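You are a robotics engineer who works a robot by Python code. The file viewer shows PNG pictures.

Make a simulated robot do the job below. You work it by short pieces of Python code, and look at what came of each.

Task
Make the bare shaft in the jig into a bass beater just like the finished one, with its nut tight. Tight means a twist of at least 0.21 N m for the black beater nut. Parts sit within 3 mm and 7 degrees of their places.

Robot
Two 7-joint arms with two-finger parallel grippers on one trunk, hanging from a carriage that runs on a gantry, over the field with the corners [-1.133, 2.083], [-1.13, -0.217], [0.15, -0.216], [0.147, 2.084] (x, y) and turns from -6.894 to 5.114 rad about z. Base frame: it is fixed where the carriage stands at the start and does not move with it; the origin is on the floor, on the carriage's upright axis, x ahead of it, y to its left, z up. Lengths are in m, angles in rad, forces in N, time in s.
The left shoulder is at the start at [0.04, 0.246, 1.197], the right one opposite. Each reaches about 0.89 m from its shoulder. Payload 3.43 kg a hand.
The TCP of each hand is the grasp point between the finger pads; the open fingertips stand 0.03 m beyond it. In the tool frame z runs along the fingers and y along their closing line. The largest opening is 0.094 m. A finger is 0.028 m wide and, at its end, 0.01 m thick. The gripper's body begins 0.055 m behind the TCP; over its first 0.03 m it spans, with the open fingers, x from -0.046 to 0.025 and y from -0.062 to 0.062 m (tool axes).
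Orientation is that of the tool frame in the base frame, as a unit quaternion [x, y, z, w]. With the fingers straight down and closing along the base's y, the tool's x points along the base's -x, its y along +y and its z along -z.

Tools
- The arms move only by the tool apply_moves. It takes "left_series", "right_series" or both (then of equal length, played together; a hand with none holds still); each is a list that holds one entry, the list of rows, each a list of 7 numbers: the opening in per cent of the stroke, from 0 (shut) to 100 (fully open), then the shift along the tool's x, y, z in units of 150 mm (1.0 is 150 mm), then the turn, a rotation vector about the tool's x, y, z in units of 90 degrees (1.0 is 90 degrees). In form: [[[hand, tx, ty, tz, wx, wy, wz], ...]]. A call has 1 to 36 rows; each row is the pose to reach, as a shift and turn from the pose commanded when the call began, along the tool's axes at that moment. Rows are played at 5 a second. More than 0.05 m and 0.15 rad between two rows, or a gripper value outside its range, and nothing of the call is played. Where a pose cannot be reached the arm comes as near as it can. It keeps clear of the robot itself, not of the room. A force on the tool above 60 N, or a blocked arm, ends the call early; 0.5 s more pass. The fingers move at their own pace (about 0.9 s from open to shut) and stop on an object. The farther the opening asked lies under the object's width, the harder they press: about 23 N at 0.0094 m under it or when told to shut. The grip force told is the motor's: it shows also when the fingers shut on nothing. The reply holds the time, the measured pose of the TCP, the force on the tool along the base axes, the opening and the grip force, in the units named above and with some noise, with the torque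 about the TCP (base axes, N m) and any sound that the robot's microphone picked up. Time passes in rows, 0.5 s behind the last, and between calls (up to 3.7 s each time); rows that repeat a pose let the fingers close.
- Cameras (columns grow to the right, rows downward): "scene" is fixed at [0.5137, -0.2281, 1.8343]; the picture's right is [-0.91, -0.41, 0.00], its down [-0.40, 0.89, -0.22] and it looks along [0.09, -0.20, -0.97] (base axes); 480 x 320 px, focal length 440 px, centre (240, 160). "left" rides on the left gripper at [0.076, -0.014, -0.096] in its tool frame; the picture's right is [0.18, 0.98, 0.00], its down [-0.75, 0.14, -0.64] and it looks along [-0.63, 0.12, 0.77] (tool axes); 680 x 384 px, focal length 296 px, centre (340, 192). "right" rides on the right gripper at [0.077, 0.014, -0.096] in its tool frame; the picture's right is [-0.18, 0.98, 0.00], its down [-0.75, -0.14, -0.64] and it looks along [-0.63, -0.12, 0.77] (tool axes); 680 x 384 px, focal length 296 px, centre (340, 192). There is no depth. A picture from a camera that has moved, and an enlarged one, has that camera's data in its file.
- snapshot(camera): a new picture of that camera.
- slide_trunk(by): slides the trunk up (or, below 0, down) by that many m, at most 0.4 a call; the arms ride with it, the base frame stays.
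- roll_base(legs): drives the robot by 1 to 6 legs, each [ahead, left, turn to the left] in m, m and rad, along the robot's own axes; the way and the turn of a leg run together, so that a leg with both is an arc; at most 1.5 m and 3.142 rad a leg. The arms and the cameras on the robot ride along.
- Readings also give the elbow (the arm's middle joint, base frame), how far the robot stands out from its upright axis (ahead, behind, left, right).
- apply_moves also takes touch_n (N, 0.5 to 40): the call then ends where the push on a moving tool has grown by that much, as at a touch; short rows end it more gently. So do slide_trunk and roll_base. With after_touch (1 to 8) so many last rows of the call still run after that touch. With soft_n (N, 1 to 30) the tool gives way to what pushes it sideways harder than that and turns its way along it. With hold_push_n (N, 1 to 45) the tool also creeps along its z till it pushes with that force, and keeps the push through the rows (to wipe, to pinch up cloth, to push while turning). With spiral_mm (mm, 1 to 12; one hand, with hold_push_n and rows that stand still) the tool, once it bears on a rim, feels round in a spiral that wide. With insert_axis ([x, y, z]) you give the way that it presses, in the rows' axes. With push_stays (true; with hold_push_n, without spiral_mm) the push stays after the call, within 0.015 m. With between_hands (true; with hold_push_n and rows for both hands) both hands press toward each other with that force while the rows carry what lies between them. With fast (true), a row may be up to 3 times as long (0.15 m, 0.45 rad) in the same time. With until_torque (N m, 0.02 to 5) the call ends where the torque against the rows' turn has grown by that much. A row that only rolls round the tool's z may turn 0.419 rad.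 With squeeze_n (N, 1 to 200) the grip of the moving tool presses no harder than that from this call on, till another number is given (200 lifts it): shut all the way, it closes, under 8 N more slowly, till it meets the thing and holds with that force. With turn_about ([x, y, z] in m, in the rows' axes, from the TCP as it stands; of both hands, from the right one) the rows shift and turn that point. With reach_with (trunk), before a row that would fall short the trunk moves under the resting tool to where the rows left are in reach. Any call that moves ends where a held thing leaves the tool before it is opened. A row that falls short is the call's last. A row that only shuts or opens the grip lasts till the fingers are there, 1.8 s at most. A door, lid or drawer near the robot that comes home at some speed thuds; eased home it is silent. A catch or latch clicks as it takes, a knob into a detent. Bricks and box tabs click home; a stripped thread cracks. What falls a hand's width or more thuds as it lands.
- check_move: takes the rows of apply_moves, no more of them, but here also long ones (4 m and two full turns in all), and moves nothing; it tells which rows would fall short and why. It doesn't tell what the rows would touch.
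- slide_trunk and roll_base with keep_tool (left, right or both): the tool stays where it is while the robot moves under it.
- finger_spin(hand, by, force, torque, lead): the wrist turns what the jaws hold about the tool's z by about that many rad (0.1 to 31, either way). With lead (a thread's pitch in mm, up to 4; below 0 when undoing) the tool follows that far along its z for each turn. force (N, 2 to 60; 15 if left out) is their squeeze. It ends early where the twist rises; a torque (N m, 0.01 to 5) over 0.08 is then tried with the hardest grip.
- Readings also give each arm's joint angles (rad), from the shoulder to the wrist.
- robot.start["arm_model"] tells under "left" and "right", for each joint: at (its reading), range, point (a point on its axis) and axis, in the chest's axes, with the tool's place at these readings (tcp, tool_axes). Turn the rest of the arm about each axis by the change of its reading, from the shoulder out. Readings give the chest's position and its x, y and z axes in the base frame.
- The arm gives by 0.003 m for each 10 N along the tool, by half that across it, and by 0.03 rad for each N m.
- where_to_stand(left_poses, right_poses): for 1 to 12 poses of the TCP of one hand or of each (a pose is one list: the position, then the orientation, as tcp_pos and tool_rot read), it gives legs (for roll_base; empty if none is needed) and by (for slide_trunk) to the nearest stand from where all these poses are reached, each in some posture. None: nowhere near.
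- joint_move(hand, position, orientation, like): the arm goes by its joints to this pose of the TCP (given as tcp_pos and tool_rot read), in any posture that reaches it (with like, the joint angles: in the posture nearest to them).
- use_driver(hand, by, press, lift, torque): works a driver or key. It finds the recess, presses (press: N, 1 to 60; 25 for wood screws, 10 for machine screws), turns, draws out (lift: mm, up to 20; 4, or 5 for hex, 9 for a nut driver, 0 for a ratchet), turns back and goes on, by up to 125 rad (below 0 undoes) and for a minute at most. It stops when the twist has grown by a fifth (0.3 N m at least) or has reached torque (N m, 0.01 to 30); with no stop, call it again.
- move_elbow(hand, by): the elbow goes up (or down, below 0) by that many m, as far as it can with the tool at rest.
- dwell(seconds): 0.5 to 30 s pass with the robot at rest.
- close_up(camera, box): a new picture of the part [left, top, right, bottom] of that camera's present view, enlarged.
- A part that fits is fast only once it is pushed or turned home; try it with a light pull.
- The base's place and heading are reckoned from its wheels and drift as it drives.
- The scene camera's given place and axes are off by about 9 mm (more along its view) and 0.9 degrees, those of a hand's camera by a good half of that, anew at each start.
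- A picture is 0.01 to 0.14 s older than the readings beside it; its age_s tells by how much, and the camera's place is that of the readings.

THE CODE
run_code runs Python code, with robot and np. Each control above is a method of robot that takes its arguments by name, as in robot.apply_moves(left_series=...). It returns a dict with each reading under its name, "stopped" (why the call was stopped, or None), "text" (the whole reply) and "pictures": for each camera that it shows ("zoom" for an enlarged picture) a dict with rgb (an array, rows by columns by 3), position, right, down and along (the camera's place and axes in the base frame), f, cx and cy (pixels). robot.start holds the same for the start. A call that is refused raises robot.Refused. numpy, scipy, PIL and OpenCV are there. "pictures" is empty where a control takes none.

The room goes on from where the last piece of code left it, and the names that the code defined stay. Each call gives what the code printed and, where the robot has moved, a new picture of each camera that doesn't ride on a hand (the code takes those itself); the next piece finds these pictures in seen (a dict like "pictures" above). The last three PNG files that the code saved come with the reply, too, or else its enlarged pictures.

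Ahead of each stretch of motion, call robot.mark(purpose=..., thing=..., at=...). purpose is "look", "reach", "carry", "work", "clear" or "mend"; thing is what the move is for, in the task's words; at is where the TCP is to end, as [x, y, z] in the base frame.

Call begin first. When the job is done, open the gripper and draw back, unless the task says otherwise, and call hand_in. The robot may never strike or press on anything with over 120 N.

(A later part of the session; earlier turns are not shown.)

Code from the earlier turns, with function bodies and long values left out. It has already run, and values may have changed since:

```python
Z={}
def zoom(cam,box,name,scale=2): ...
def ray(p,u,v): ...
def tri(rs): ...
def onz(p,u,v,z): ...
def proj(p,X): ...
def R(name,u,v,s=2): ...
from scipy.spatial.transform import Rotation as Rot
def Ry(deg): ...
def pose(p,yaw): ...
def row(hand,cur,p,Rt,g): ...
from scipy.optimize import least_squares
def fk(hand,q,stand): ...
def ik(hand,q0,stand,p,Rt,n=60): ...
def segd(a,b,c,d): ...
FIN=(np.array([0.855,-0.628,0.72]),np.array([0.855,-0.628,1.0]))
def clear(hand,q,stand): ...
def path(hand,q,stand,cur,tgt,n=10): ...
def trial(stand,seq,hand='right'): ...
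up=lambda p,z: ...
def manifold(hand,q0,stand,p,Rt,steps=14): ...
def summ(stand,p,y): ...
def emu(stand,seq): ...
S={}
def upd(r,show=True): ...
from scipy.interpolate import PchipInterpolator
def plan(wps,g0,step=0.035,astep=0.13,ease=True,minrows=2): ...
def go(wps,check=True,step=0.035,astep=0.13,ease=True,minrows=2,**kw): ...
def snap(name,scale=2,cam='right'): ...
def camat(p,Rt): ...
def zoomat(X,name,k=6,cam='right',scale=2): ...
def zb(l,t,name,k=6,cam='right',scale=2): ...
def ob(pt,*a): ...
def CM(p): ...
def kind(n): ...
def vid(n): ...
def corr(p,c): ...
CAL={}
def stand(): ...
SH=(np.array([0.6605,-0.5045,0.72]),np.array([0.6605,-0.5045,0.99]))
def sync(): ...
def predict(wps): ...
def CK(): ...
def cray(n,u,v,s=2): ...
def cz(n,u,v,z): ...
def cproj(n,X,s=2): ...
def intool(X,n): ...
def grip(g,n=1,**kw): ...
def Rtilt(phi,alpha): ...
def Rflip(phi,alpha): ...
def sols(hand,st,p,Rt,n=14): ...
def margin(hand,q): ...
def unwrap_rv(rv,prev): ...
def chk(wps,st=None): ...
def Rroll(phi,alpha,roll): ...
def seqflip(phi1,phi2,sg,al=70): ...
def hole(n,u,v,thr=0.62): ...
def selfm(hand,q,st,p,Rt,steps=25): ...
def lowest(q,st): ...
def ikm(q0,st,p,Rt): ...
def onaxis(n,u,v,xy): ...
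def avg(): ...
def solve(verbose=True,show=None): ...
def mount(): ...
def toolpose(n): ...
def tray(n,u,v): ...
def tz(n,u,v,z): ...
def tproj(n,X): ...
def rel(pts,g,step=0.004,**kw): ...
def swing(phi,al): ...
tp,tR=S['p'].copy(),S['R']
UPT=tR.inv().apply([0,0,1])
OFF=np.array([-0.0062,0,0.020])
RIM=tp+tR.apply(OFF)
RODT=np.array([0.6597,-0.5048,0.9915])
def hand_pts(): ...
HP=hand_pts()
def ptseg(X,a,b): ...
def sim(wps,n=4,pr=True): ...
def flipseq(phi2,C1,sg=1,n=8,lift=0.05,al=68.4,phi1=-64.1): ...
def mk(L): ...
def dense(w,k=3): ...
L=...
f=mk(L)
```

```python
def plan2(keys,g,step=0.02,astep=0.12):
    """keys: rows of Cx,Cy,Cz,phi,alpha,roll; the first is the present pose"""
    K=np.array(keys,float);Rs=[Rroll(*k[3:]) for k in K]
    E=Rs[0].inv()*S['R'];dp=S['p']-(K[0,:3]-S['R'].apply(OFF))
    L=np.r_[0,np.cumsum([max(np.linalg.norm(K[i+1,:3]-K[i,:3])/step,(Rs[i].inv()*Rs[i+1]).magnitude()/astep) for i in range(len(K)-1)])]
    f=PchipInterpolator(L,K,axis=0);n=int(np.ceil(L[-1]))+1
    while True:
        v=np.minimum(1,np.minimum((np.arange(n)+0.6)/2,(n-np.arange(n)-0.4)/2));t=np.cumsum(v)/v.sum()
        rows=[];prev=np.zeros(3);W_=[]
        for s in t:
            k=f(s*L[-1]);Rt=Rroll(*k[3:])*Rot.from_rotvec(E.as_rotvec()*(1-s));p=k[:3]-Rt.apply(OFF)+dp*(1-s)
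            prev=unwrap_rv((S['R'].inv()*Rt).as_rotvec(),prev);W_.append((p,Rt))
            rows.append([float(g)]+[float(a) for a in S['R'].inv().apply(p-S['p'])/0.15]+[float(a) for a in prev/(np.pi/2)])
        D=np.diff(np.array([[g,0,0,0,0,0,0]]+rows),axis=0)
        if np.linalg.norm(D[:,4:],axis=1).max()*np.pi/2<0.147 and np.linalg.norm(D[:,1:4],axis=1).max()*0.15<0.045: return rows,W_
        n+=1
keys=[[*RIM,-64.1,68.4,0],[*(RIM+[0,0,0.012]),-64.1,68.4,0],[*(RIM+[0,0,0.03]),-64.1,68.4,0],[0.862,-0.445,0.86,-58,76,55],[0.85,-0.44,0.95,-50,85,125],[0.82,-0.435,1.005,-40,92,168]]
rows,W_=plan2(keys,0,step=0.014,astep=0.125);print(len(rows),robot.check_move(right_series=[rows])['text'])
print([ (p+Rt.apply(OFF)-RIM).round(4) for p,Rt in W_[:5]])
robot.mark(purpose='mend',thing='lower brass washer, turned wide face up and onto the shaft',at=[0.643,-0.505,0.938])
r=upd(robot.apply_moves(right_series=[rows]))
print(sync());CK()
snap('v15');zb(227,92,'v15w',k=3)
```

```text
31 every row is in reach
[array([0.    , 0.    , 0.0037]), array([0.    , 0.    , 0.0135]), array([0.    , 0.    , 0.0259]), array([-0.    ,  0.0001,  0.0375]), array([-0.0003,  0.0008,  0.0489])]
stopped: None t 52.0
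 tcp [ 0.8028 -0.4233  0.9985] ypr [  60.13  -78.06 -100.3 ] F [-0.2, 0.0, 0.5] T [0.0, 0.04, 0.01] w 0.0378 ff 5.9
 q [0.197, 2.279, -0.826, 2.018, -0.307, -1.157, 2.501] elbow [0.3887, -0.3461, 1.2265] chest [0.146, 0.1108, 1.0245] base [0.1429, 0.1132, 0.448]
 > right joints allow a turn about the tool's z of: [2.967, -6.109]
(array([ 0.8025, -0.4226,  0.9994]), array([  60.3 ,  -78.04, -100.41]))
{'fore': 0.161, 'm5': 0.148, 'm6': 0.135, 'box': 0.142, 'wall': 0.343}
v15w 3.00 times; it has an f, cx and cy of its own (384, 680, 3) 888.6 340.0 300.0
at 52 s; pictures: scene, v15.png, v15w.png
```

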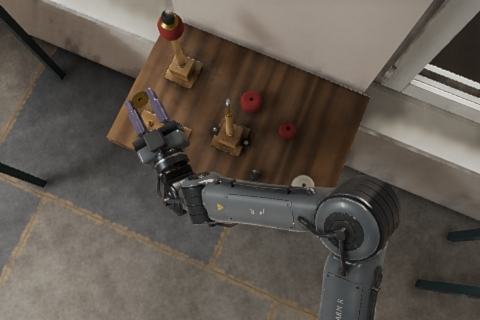

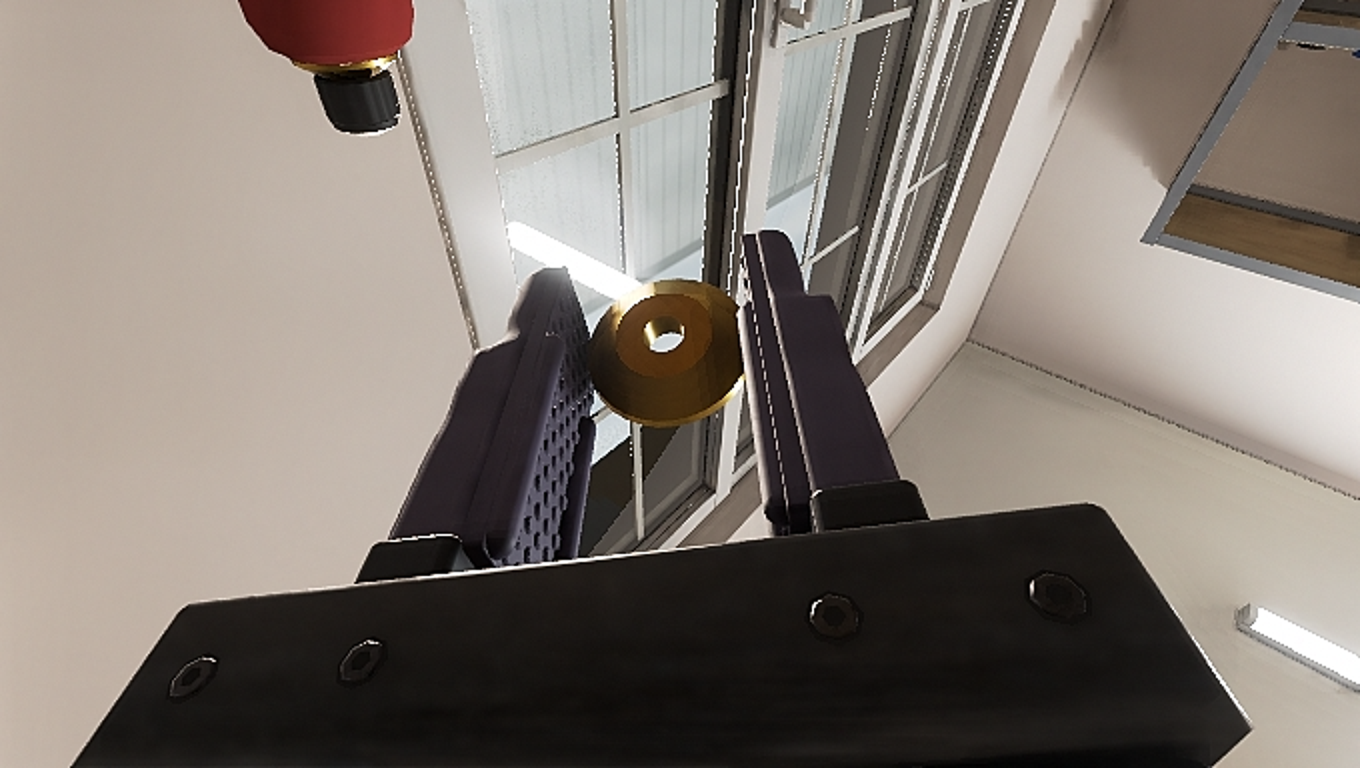

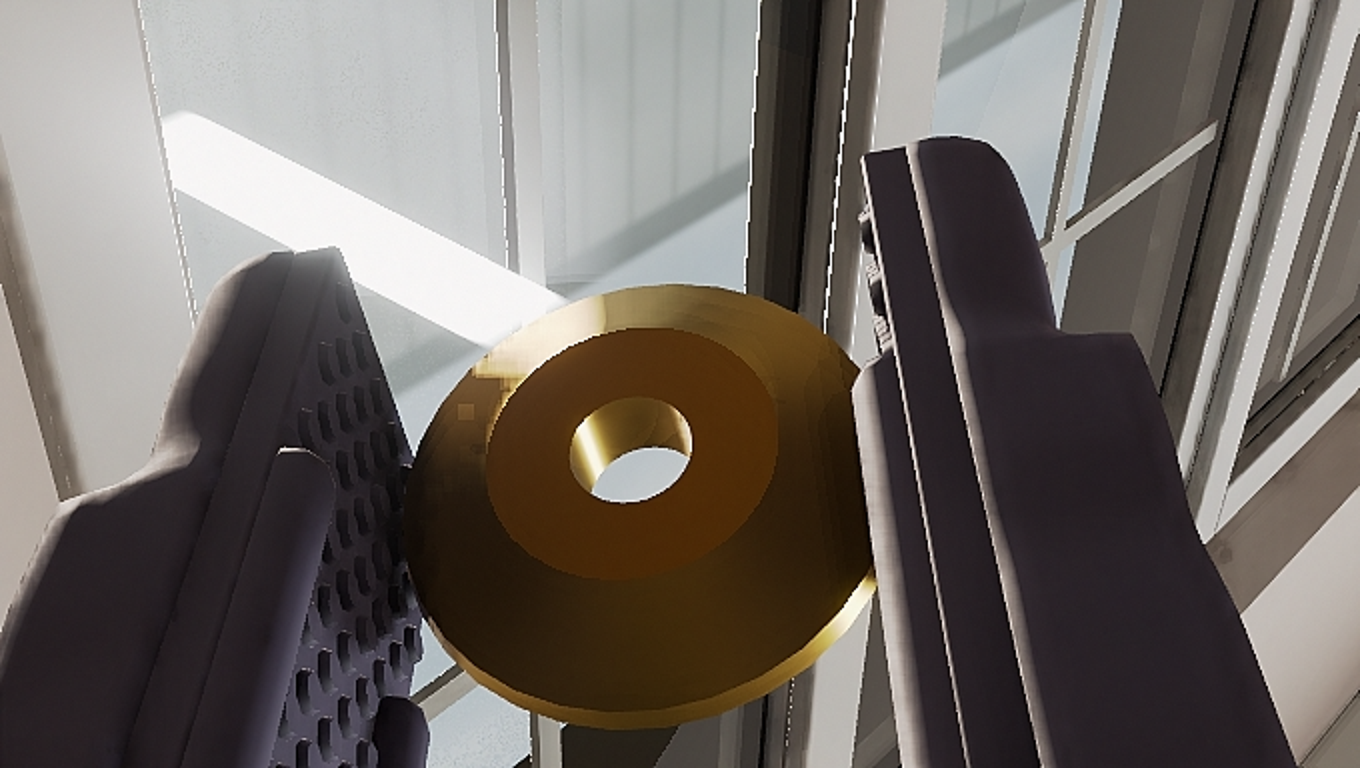

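```python
zb(105,0,'v15fin',k=5)
avg()
C=S['p']+S['R'].apply(OFF)
keys=[[*C,-40,92,168],[0.79,-0.43,1.02,-35,95,180],[0.735,-0.425,1.033,-25,102,180],[0.665,-0.442,1.036,-12,108,180],[0.635,-0.480,1.028,-3,111,180],[0.638,-0.502,1.016,0,111.6,180]]
rows,W_=plan2(keys,0,step=0.016,astep=0.1);t=robot.check_move(right_series=[rows])['text'];print(len(rows),t)
sim(W_[1::2]+W_[-1:],n=2)
```

```text
v15fin 5.00 times; it has an f, cx and cy of its own (384, 680, 3) 1481.0 1175.0 960.0
17 every row is in reach
[ 0.791 -0.421  1.006] e0.000 [ 0.2  2.4 -0.9  2.1 -0.1 -1.2  2.6] m0.21 low0.22 arm0.13 hand: shaft 0.084 fin 0.141 z 0.885 [ 0.38 -0.33  1.25]
[ 0.764 -0.418  1.015] e0.000 [ 0.   2.5 -1.1  2.1  0.5 -1.2  2.5] m0.06 low0.21 arm0.13 hand: shaft 0.070 fin 0.153 z 0.891 [ 0.4  -0.29  1.28]
[ 0.732 -0.417  1.021] e0.000 [-0.3  2.5 -1.3  2.1  1.4 -1.2  1.9] m0.04 low0.20 arm0.13 hand: shaft 0.056 fin 0.168 z 0.889 [ 0.45 -0.27  1.26]
[ 0.7   -0.42   1.023] e0.000 [ 0.3  2.3 -1.6  2.2  1.4 -0.8  1.5] m0.03 low0.15 arm0.13 hand: shaft 0.049 fin 0.184 z 0.884 [ 0.34 -0.37  1.22]
[ 0.668 -0.429  1.024] e0.000 [ 0.6  2.3 -1.8  2.2  1.4 -0.5  1.5] m0.04 low0.13 arm0.13 hand: shaft 0.034 fin 0.197 z 0.880 [ 0.29 -0.38  1.2 ]
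[ 0.641 -0.444  1.023] e0.000 [ 0.7  2.4 -1.9  2.1  1.4 -0.3  1.5] m0.04 low0.12 arm0.14 hand: shaft 0.024 fin 0.207 z 0.876 [ 0.26 -0.39  1.19]
[ 0.62  -0.472  1.017] e0.000 [ 0.8  2.4 -2.   2.   1.4 -0.1  1.7] m0.04 low0.10 arm0.14 hand: shaft 0.018 fin 0.206 z 0.867 [ 0.23 -0.4   1.17]
[ 0.62  -0.498  1.006] e0.000 [ 0.9  2.3 -2.1  1.8  1.4 -0.   1.8] m0.04 low0.10 arm0.14 hand: shaft 0.024 fin 0.192 z 0.854 [ 0.24 -0.41  1.14]
[ 0.622 -0.502  1.003] e0.000 [ 0.9  2.3 -2.1  1.8  1.4 -0.   1.8] m0.03 low0.09 arm0.13 hand: shaft 0.027 fin 0.189 z 0.851 [ 0.24 -0.41  1.14]
at 52 s; pictures: scene, v15fin.png
```

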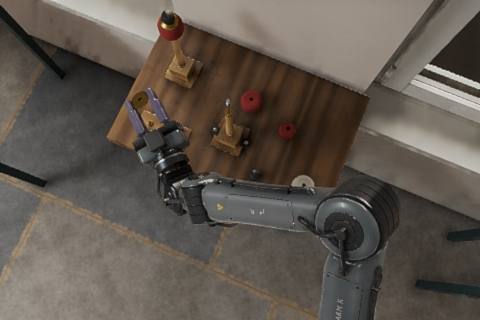

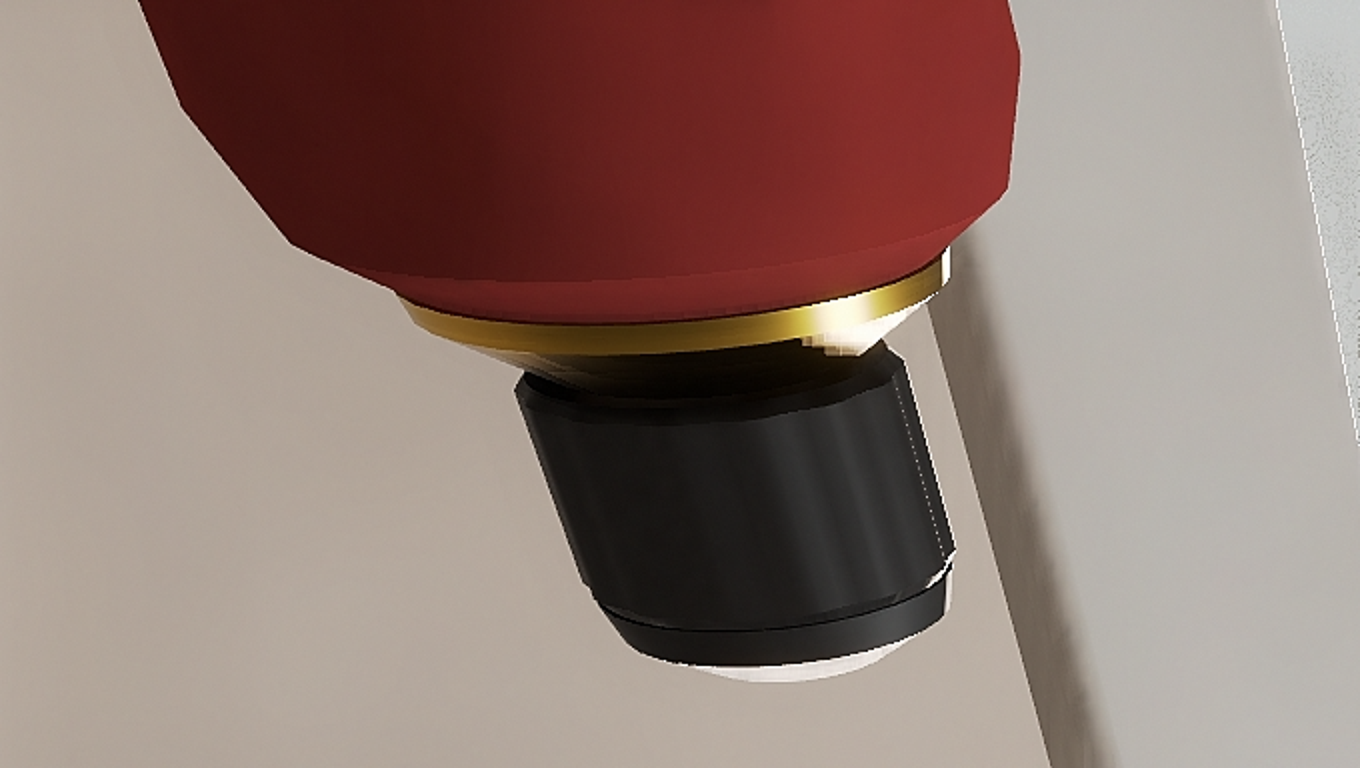

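```python
rows,W_=plan2(keys,0,step=0.012,astep=0.08);t=robot.check_move(right_series=[rows])['text'];print(len(rows),t)
if 'every row' in t:
    r=upd(robot.apply_moves(right_series=[rows]))
    print(sync());CK()
    snap('v16');zb(227,40,'v16w',k=2.4)
    zoom('scene',[190,75,270,128],'s_v16')
```

```text
21 every row is in reach
stopped: None t 56.7
 tcp [ 0.6219 -0.5038  1.0025] ypr [-179.55  -68.65  179.14] F [-0.8, -0.8, -0.5] T [0.01, 0.03, 0.0] w 0.0378 ff 5.9
 q [1.052, 2.381, -2.086, 1.834, 1.319, 0.051, 1.766] elbow [0.2133, -0.4092, 1.1235] chest [0.1446, 0.1105, 1.0251] base [0.1429, 0.1132, 0.448]
 > right joints allow a turn about the tool's z of: [1.396, -4.712]
(array([ 0.6207, -0.5026,  1.003 ]), array([-179.62,  -68.66,  179.28]))
{'fore': 0.233, 'm5': 0.235, 'm6': 0.157, 'box': 0.135, 'wall': 0.202}
v16w 2.40 times; it has an f, cx and cy of its own (384, 680, 3) 710.9 271.6 364.8
s_v16 6.00 times; it has an f, cx and cy of its own (320, 480, 3) 2637.6 300.0 511.0
at 57 s; pictures: scene, v16.png, v16w.png, s_v16.png
```

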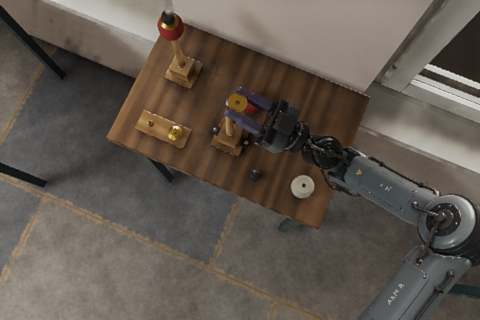

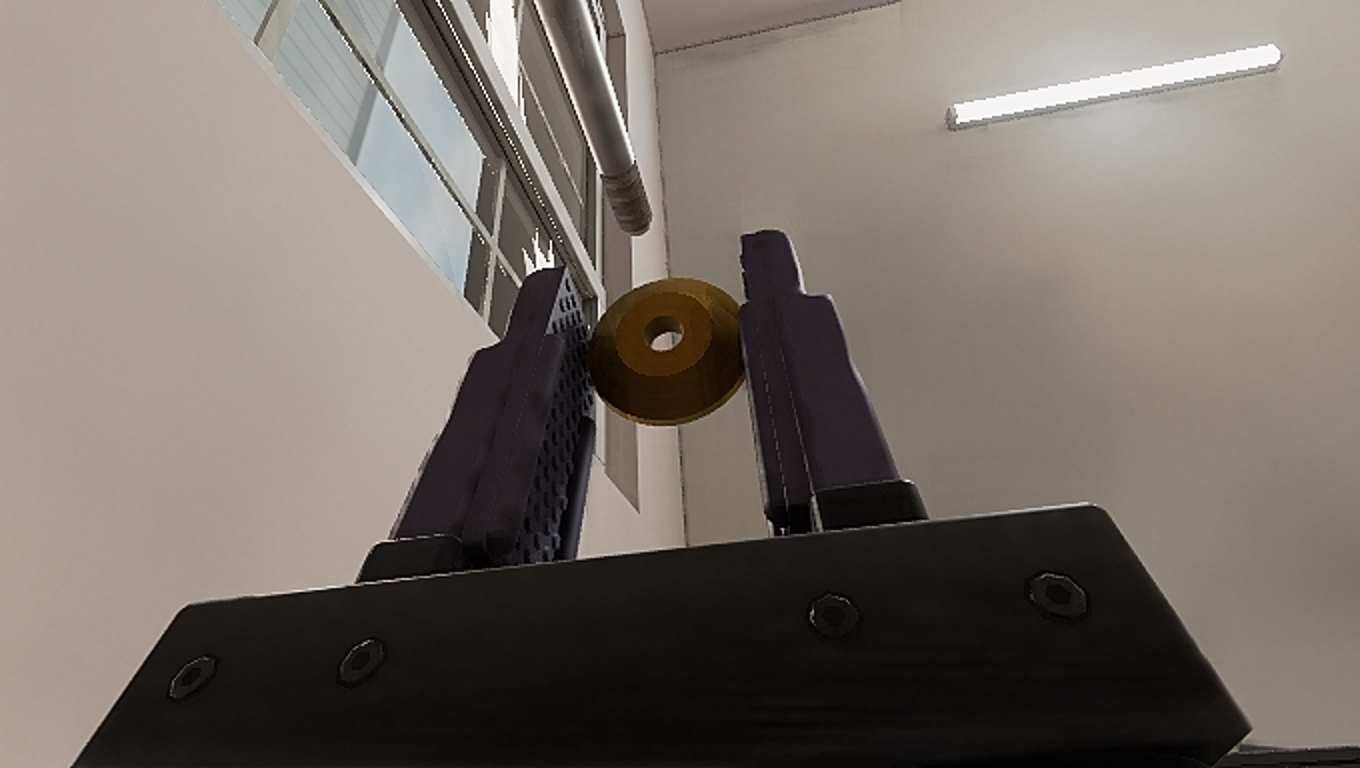

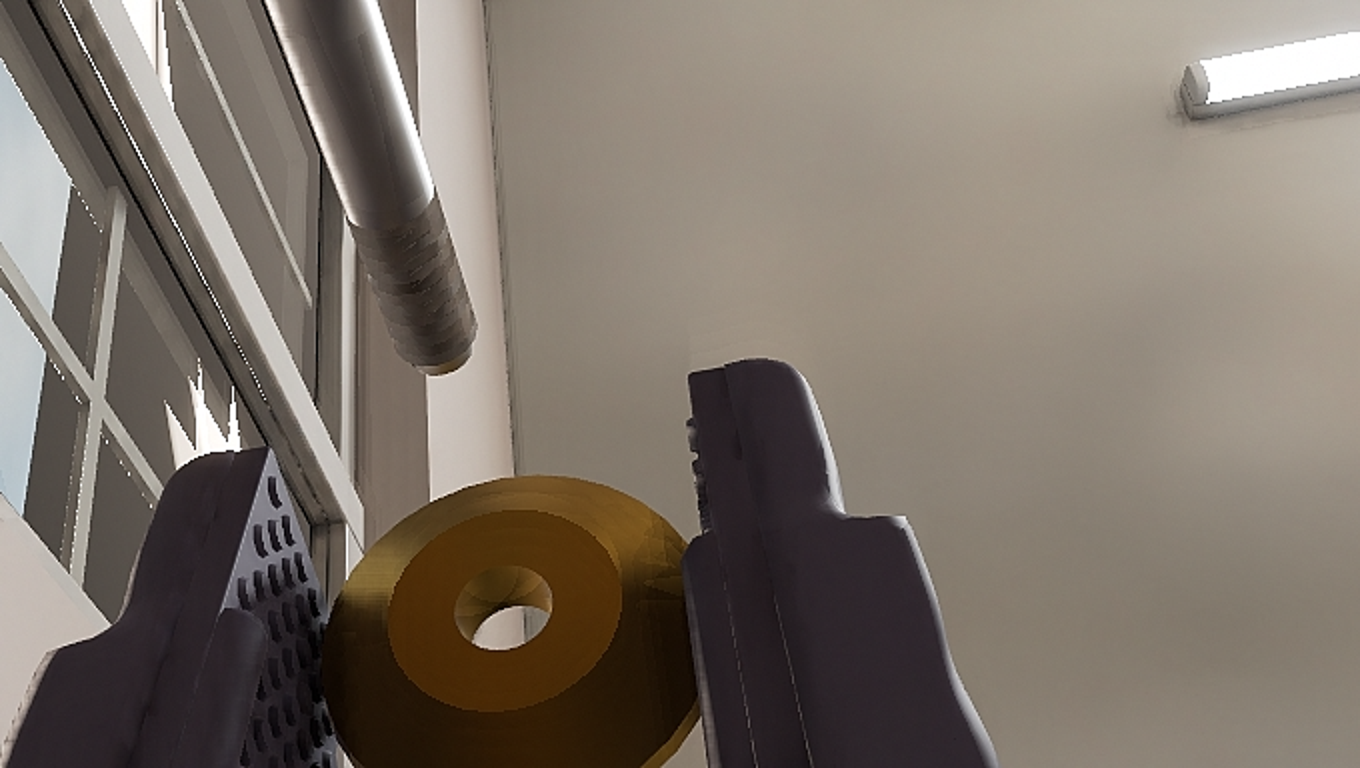

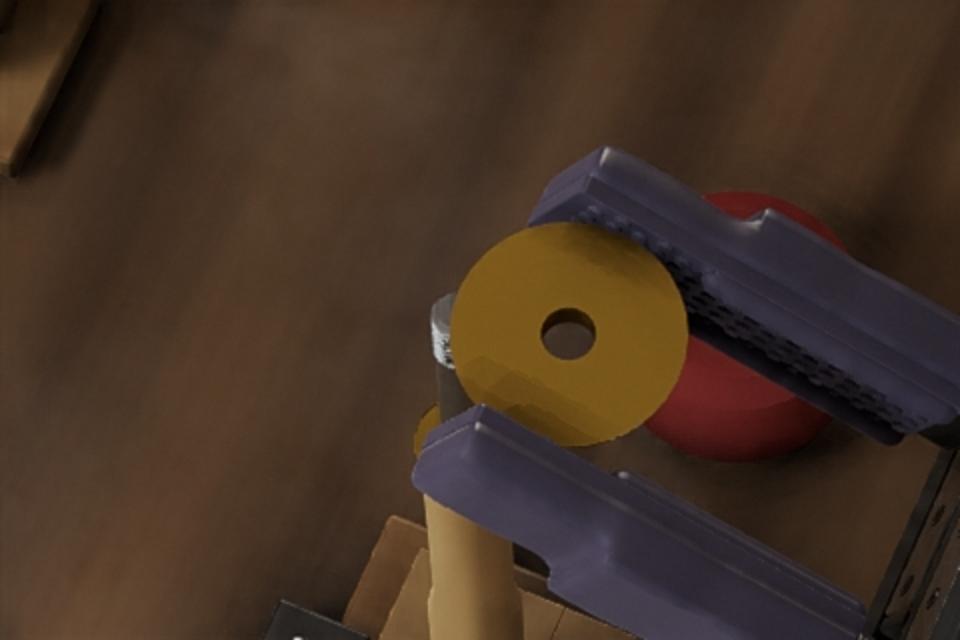

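```python
zb(260,70,'v16r',k=6)
tp,tR=toolpose('v16w')
AX=tR.inv().apply([0,0,-1]);print('down in tool',AX,'washer axis',UPT)
def circ(c,ax,r,n=200):
    a=np.cross(ax,[0,1,0]);a/=np.linalg.norm(a);b=np.cross(ax,a);t=np.linspace(0,2*np.pi,n)[:,None]
    return c+r*(np.cos(t)*a+np.sin(t)*b)
def bbox(P): return np.r_[P.min(0),P.max(0)]
# narrow face: hole and flat outline extents, from v15w (same grip)
def f(x):
    c=x[:3]
    return np.r_[bbox(tproj('v15w',circ(c,UPT,x[3])))-[570,396,692,503],bbox(tproj('v15w',circ(c,UPT,0.011)))-[486,327,778,580],
        (bbox(tproj('v15w',circ(c-UPT*0.007,UPT,0.0191)))[3]-730),(bbox(tproj('v15w',circ(c-UPT*0.005,UPT,0.0191)))[:2]-[404,284]),c[1]/0.0003]
s=least_squares(f,[0,0,0.018,0.0045],x_scale=0.001);print(s.x,s.fun.round(1));HB=s.x[:3]
```

```text
v16r 6.00 times; it has an f, cx and cy of its own (384, 680, 3) 1777.2 481.0 732.0
down in tool [ 0.9314 -0.0045 -0.3639] washer axis [ 0.9298  0.0056 -0.3681]
[-0.0004  0.      0.0174  0.0046] [-0.   1.6  0.9  0.5 -0.   0.9  1.8  1.2 -3.7 -2.8 -0.6  0.1]
at 57 s; pictures: v16r.png
```

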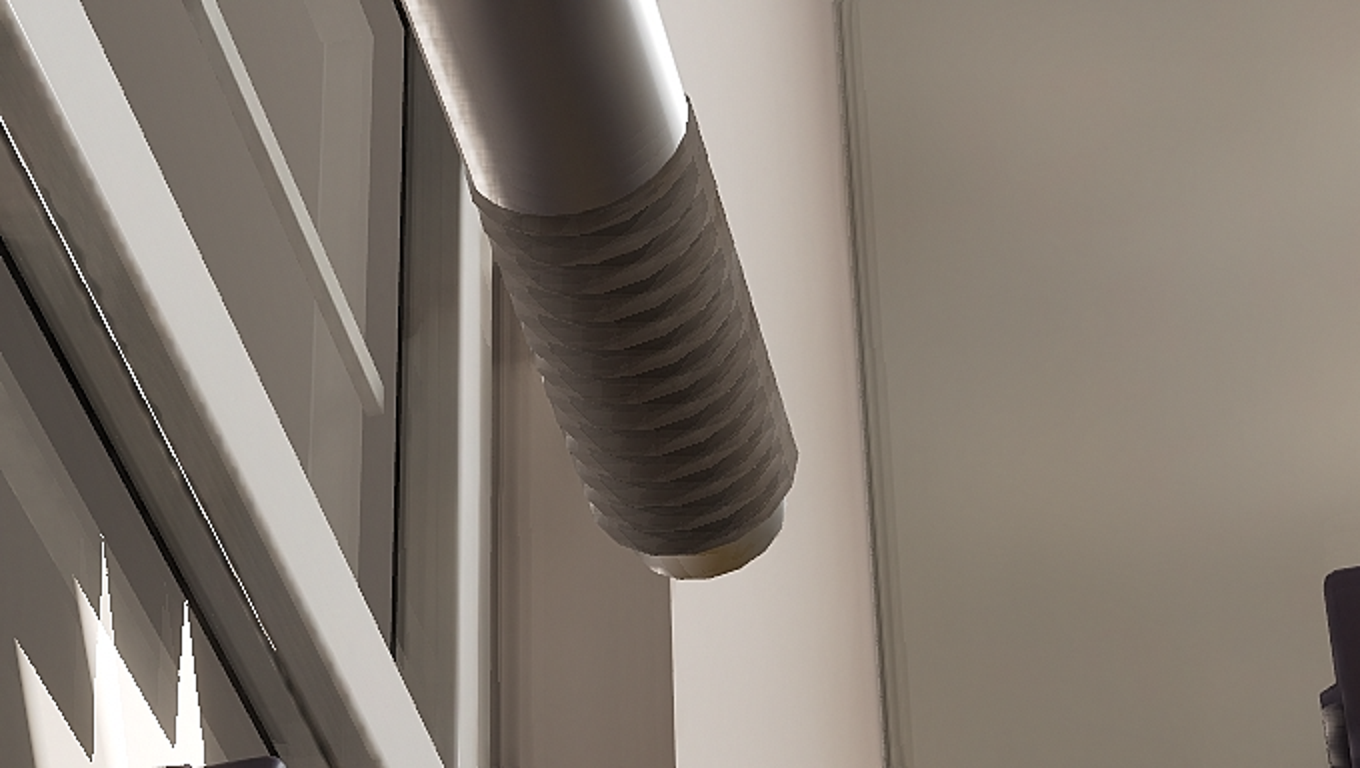

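```python
def wray(n,u,v):
    p=Z[n];o,M=CAL['campose'](n);d=M@np.array([(u/2-p['cx'])/p['f'],(v/2-p['cy'])/p['f'],1]);return o,d/np.linalg.norm(d)
def wproj(n,X):
    p=Z[n];o,M=CAL['campose'](n);c=(np.array(X)-o)@M
    return 2*np.stack([p['cx']+p['f']*c[...,0]/c[...,2],p['cy']+p['f']*c[...,1]/c[...,2]],-1)
HBw=tp+tR.apply(HB);HTw=tp+tR.apply(HB-UPT*0.007)
e=wproj('s_v16',HTw)-[568,334];print('hole bottom',HBw,'scene px err',e)
X,res=tri([wray('v16r',703,517),wray('s_v16',456+e[0],311+e[1])]);print('rod rel',X,res,'delta',X-HBw)
X2,res=tri([wray('v16r',703,517),wray('s_rod',396,155)]);print('rod abs',X2,res)
print('rod dia',np.linalg.norm((X-wray('v16r',0,0)[0]))*0+ (CAL['campose']('v16r')[1].T@(X-wray('v16r',0,0)[0]))[2]*215/3554)
for z in (0,-0.015,-0.03,-0.045): print(wproj('v16w',X+[0,0,z]),wproj('v16r',X+[0,0,z]))
```

```text
hole bottom [ 0.6367 -0.5027  1.0097] scene px err [3.4414 4.632 ]
rod rel [ 0.6583 -0.5052  0.998 ] [0.0, 0.0] delta [ 0.0216 -0.0026 -0.0117]
rod abs [ 0.659  -0.5054  0.9987] [0.0, 0.0]
rod dia 0.007952105816629605
[439.8624 350.585 ] [703.6634 516.4892]
[396.4408 224.6311] [595.1123 201.6132]
[342.3397  67.6992] [ 459.8634 -190.7053]
[ 273.067  -133.2413] [ 286.6864 -693.0425]
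at 57 s; pictures: none, as the robot has not moved
```

```python
def relw(pts,g,**kw): return rel([list(tR_.inv().apply(p)) for p in pts],g,**kw)
avg();tR_=S['R']
r=relw([[0.016,-0.002,-0.003],[0.0216,-0.0026,-0.0092]],0,step=0.005)
zb(275,130,'v17r',k=6);zoom('scene',[190,75,270,128],'s_v17')
```

```text
stopped: None t 57.9
 tcp [ 0.6443 -0.5062  0.9931] ypr [-179.81  -68.81  179.31] F [-0.6, 0.4, -0.5] T [0.02, 0.0, -0.02] w 0.0378 ff 5.4
 q [1.124, 2.353, -2.059, 1.799, 1.236, 0.058, 1.747] elbow [0.2163, -0.4168, 1.1055] chest [0.1455, 0.1124, 1.0211] base [0.1429, 0.1132, 0.448]
 > right joints allow a turn about the tool's z of: [1.396, -4.712]
 moved [ 0.0166 -0.0024  0.0169]
v17r 6.00 times; it has an f, cx and cy of its own (384, 680, 3) 1777.2 391.0 372.0
s_v17 6.00 times; it has an f, cx and cy of its own (320, 480, 3) 2637.6 300.0 511.0
at 58 s; pictures: scene, v17r.png, s_v17.png
```

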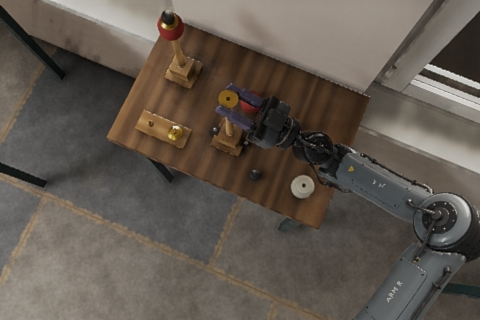

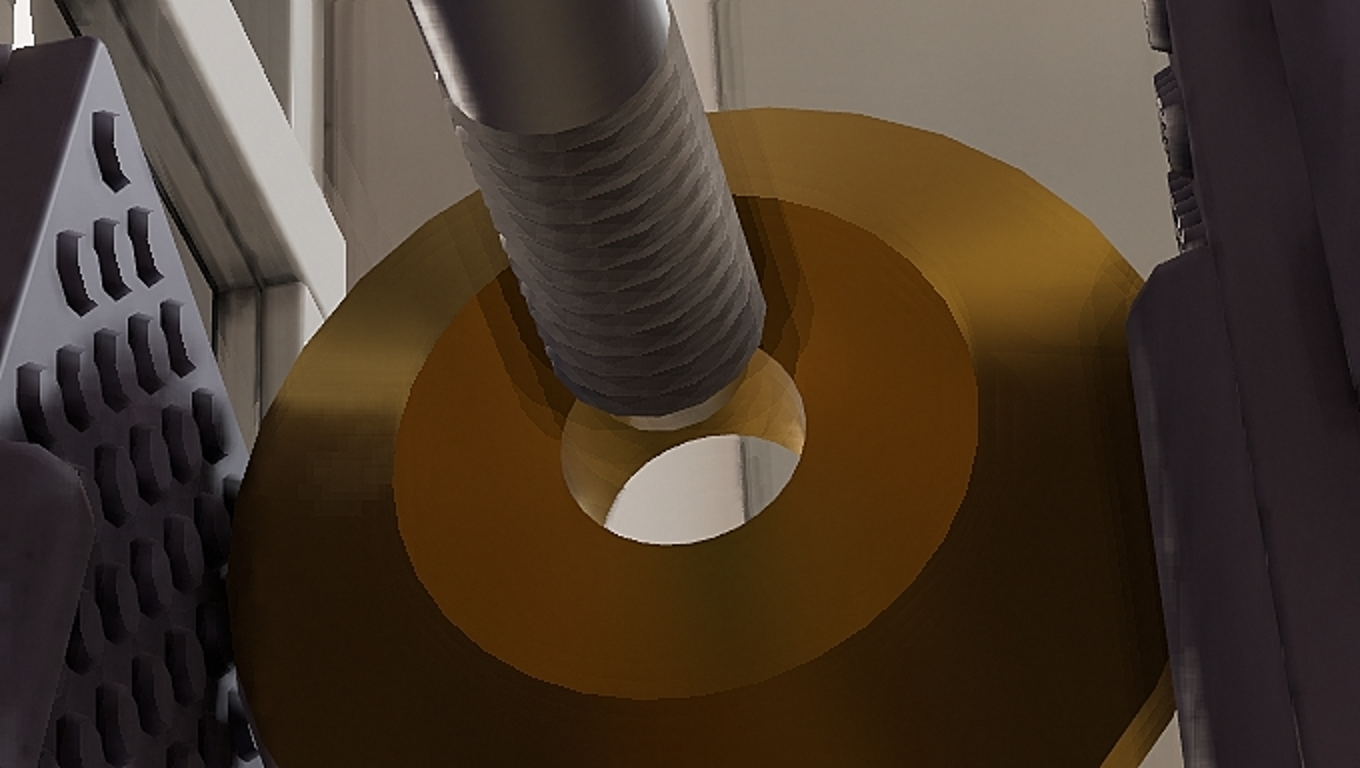

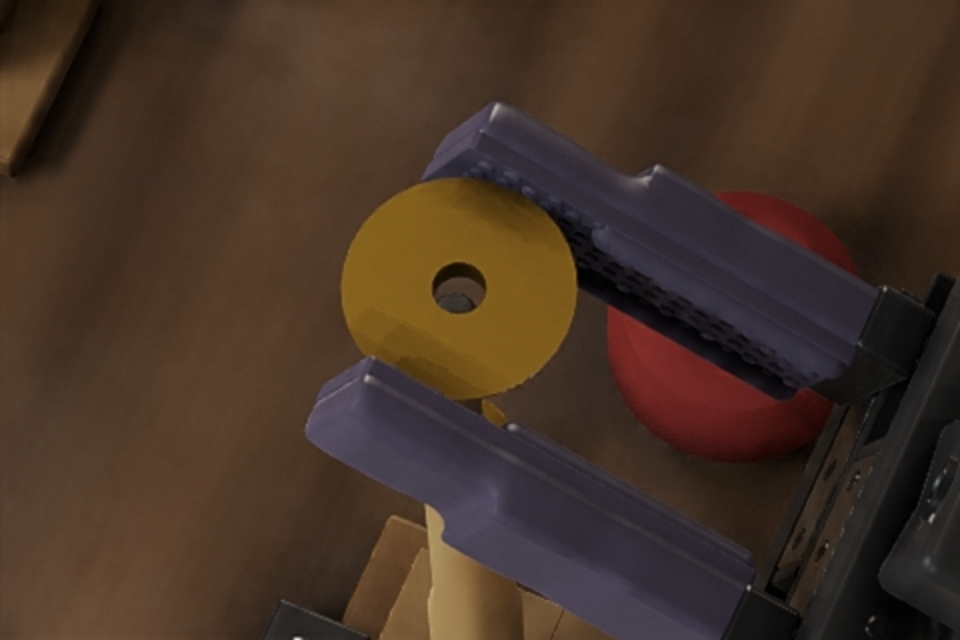

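```python
tp,tR=toolpose('v17r')
HBw=tp+tR.apply(HB);HTw=tp+tR.apply(HB-UPT*0.007)
print('hole px',wproj('v17r',HBw))
e=wproj('s_v17',HTw)-[459.5,288];print('scene px err',e)
X,res=tri([wray('v17r',666,368),wray('s_v17',456+e[0],311+e[1])]);print('rod rel',X,res,'delta',X-HBw)
DL=X-HBw
```

```text
hole px [684.2336 443.4782]
scene px err [0.7532 7.8961]
rod rel [ 0.6587 -0.505   0.9967] [0.0001, 0.0001] delta [ 0.0008  0.0002 -0.0038]
at 58 s; pictures: none, as the robot has not moved
```

```python
avg();tR_=S['R']
r=relw([[0.0007,0.0002,-0.0015],[0.0007,0.0002,-0.02]],0,step=0.002,touch_n=3.5)
zb(227,92,'v18r',k=3);zoom('scene',[190,75,270,128],'s_v18')
print(lowest(np.array(S['r']['right_joint angles']),stand()))
```

```text
stopped: None t 60.5
 tcp [ 0.6451 -0.5047  0.9732] ypr [-179.99  -68.81  179.57] F [0.1, -0.3, -0.7] T [-0.03, -0.01, 0.0] w 0.0378 ff 5.7
 q [1.21, 2.34, -2.114, 1.787, 1.215, 0.091, 1.707] elbow [0.2131, -0.4167, 1.0808] chest [0.1456, 0.1114, 1.0211] base [0.1429, 0.1132, 0.448]
 > right joints allow a turn about the tool's z of: [1.396, -4.712]
 moved [ 0.0185  0.0007 -0.0058]
v18r 3.00 times; it has an f, cx and cy of its own (384, 680, 3) 888.6 340.0 300.0
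s_v18 6.00 times; it has an f, cx and cy of its own (320, 480, 3) 2637.6 300.0 511.0
0.06015435480113569
at 61 s; pictures: scene, v18r.png, s_v18.png
```

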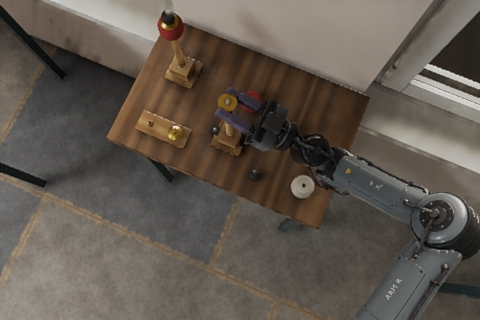

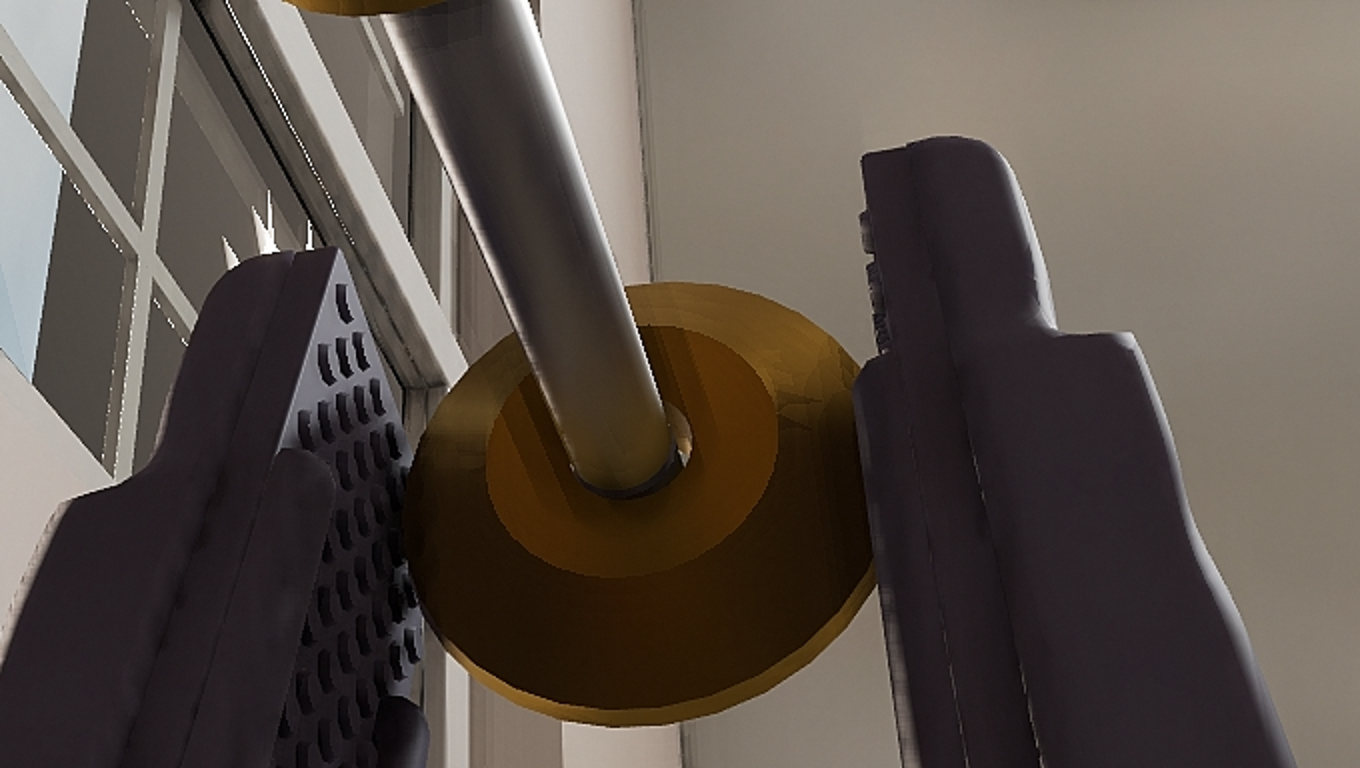

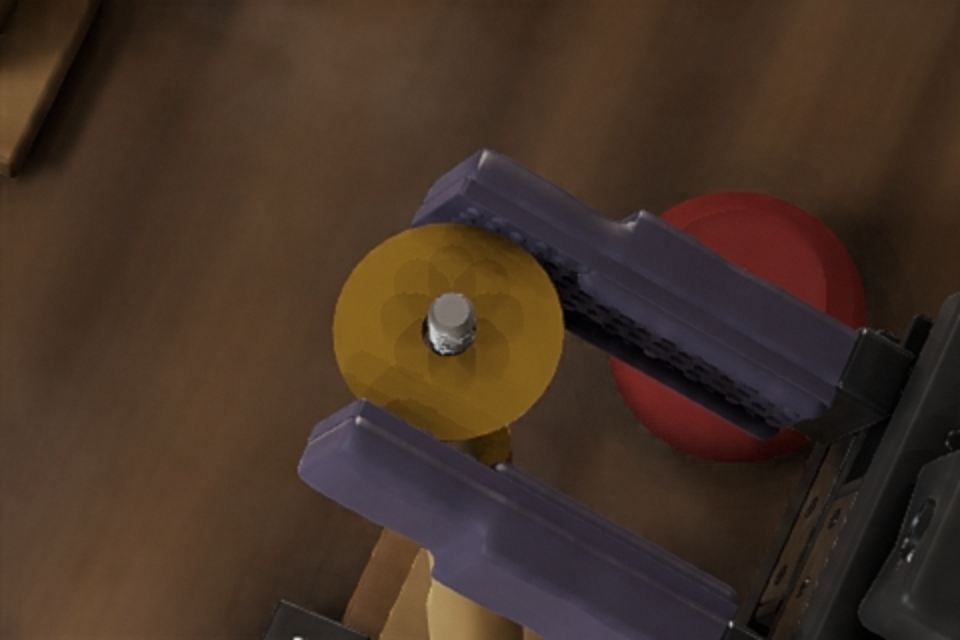

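```python
avg();tR_=S['R']
r=relw([[-0.0006,-0.0005,-0.008],[-0.0006,-0.0005,-0.041]],0,step=0.005,touch_n=4)
print(lowest(np.array(S['r']['right_joint angles']),stand()))
zb(227,92,'v19r',k=3)
```

```text
stopped: None t 62.8
 tcp [ 0.6444 -0.5047  0.9331] ypr [-179.99  -68.65  179.58] F [0.8, -0.5, 0.1] T [0.0, 0.04, -0.01] w 0.0378 ff 5.6
 q [1.384, 2.309, -2.257, 1.73, 1.21, 0.154, 1.646] elbow [0.2171, -0.4261, 1.0445] chest [0.1458, 0.1113, 1.0255] base [0.1429, 0.1132, 0.448]
 > right joints allow a turn about the tool's z of: [1.571, -4.712]
 moved [ 0.038  -0.0003 -0.0153]
0.02323174759431508
v19r 3.00 times; it has an f, cx and cy of its own (384, 680, 3) 888.6 340.0 300.0
at 63 s; pictures: scene, v19r.png
```

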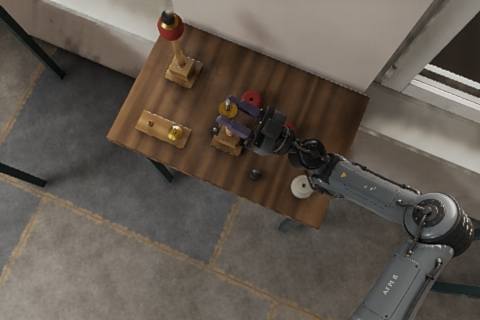

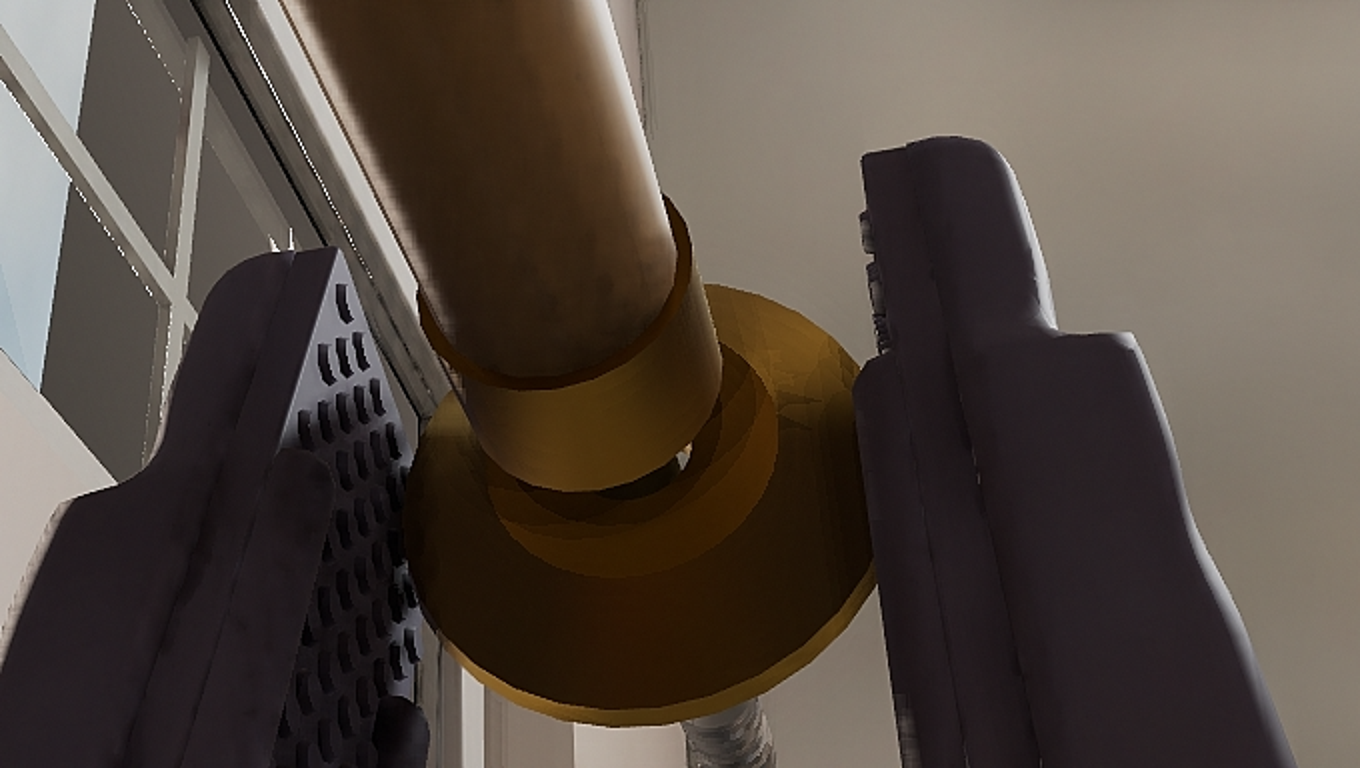

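```python
SH=(np.array([0.6595,-0.505,0.72]),np.array([0.6595,-0.505,0.998]))
HD=np.array([0.6465,-0.6098,0.758])
def Rp(yaw,pitch):
    a=np.radians(yaw);return Rot.from_rotvec(np.array([np.sin(a),-np.cos(a),0])*np.radians(pitch))*Ry(yaw)
print((Rp(0,111.4).inv()*S['R']).magnitude())
avg()
for yaw in (0,15):
    w=[([0.60,-0.507,0.94],Rp(0,104)),([0.585,-0.55,0.94],Rp(0,75)),([0.61,-0.60,0.90],Rp(yaw/2,40)),([0.638,-0.612,0.83],Rp(yaw,8)),([HD[0],HD[1],0.80],Rp(yaw,0)),(HD,Rp(yaw,0)),([HD[0],HD[1],1.04],Rp(yaw,0)),([0.6595,-0.505,1.045],Rp(yaw,0)),([0.6595,-0.505,0.975],Rp(yaw,0))]
    print(yaw,chk(w));sim(dense(w,2)[:14]+w[7:],n=4)
```

```text
0.005926746797569091
0 every row is in reach
Traceback (most recent call last):
  File "code62", line 10, in <module>
    print(yaw,chk(w));sim(dense(w,2)[:14]+w[7:],n=4)
                          ~~~~~^^^^^
  File "code51", line 11, in dense
    for s in np.linspace(0,1,k+1)[1:]: out.append((c[0]+(p-c[0])*s,Rot.from_rotvec(rv*s)*c[1]))
                                                         ~^~~~~
TypeError: unsupported operand type(s) for -: 'list' and 'list'
at 63 s; pictures: scene
```

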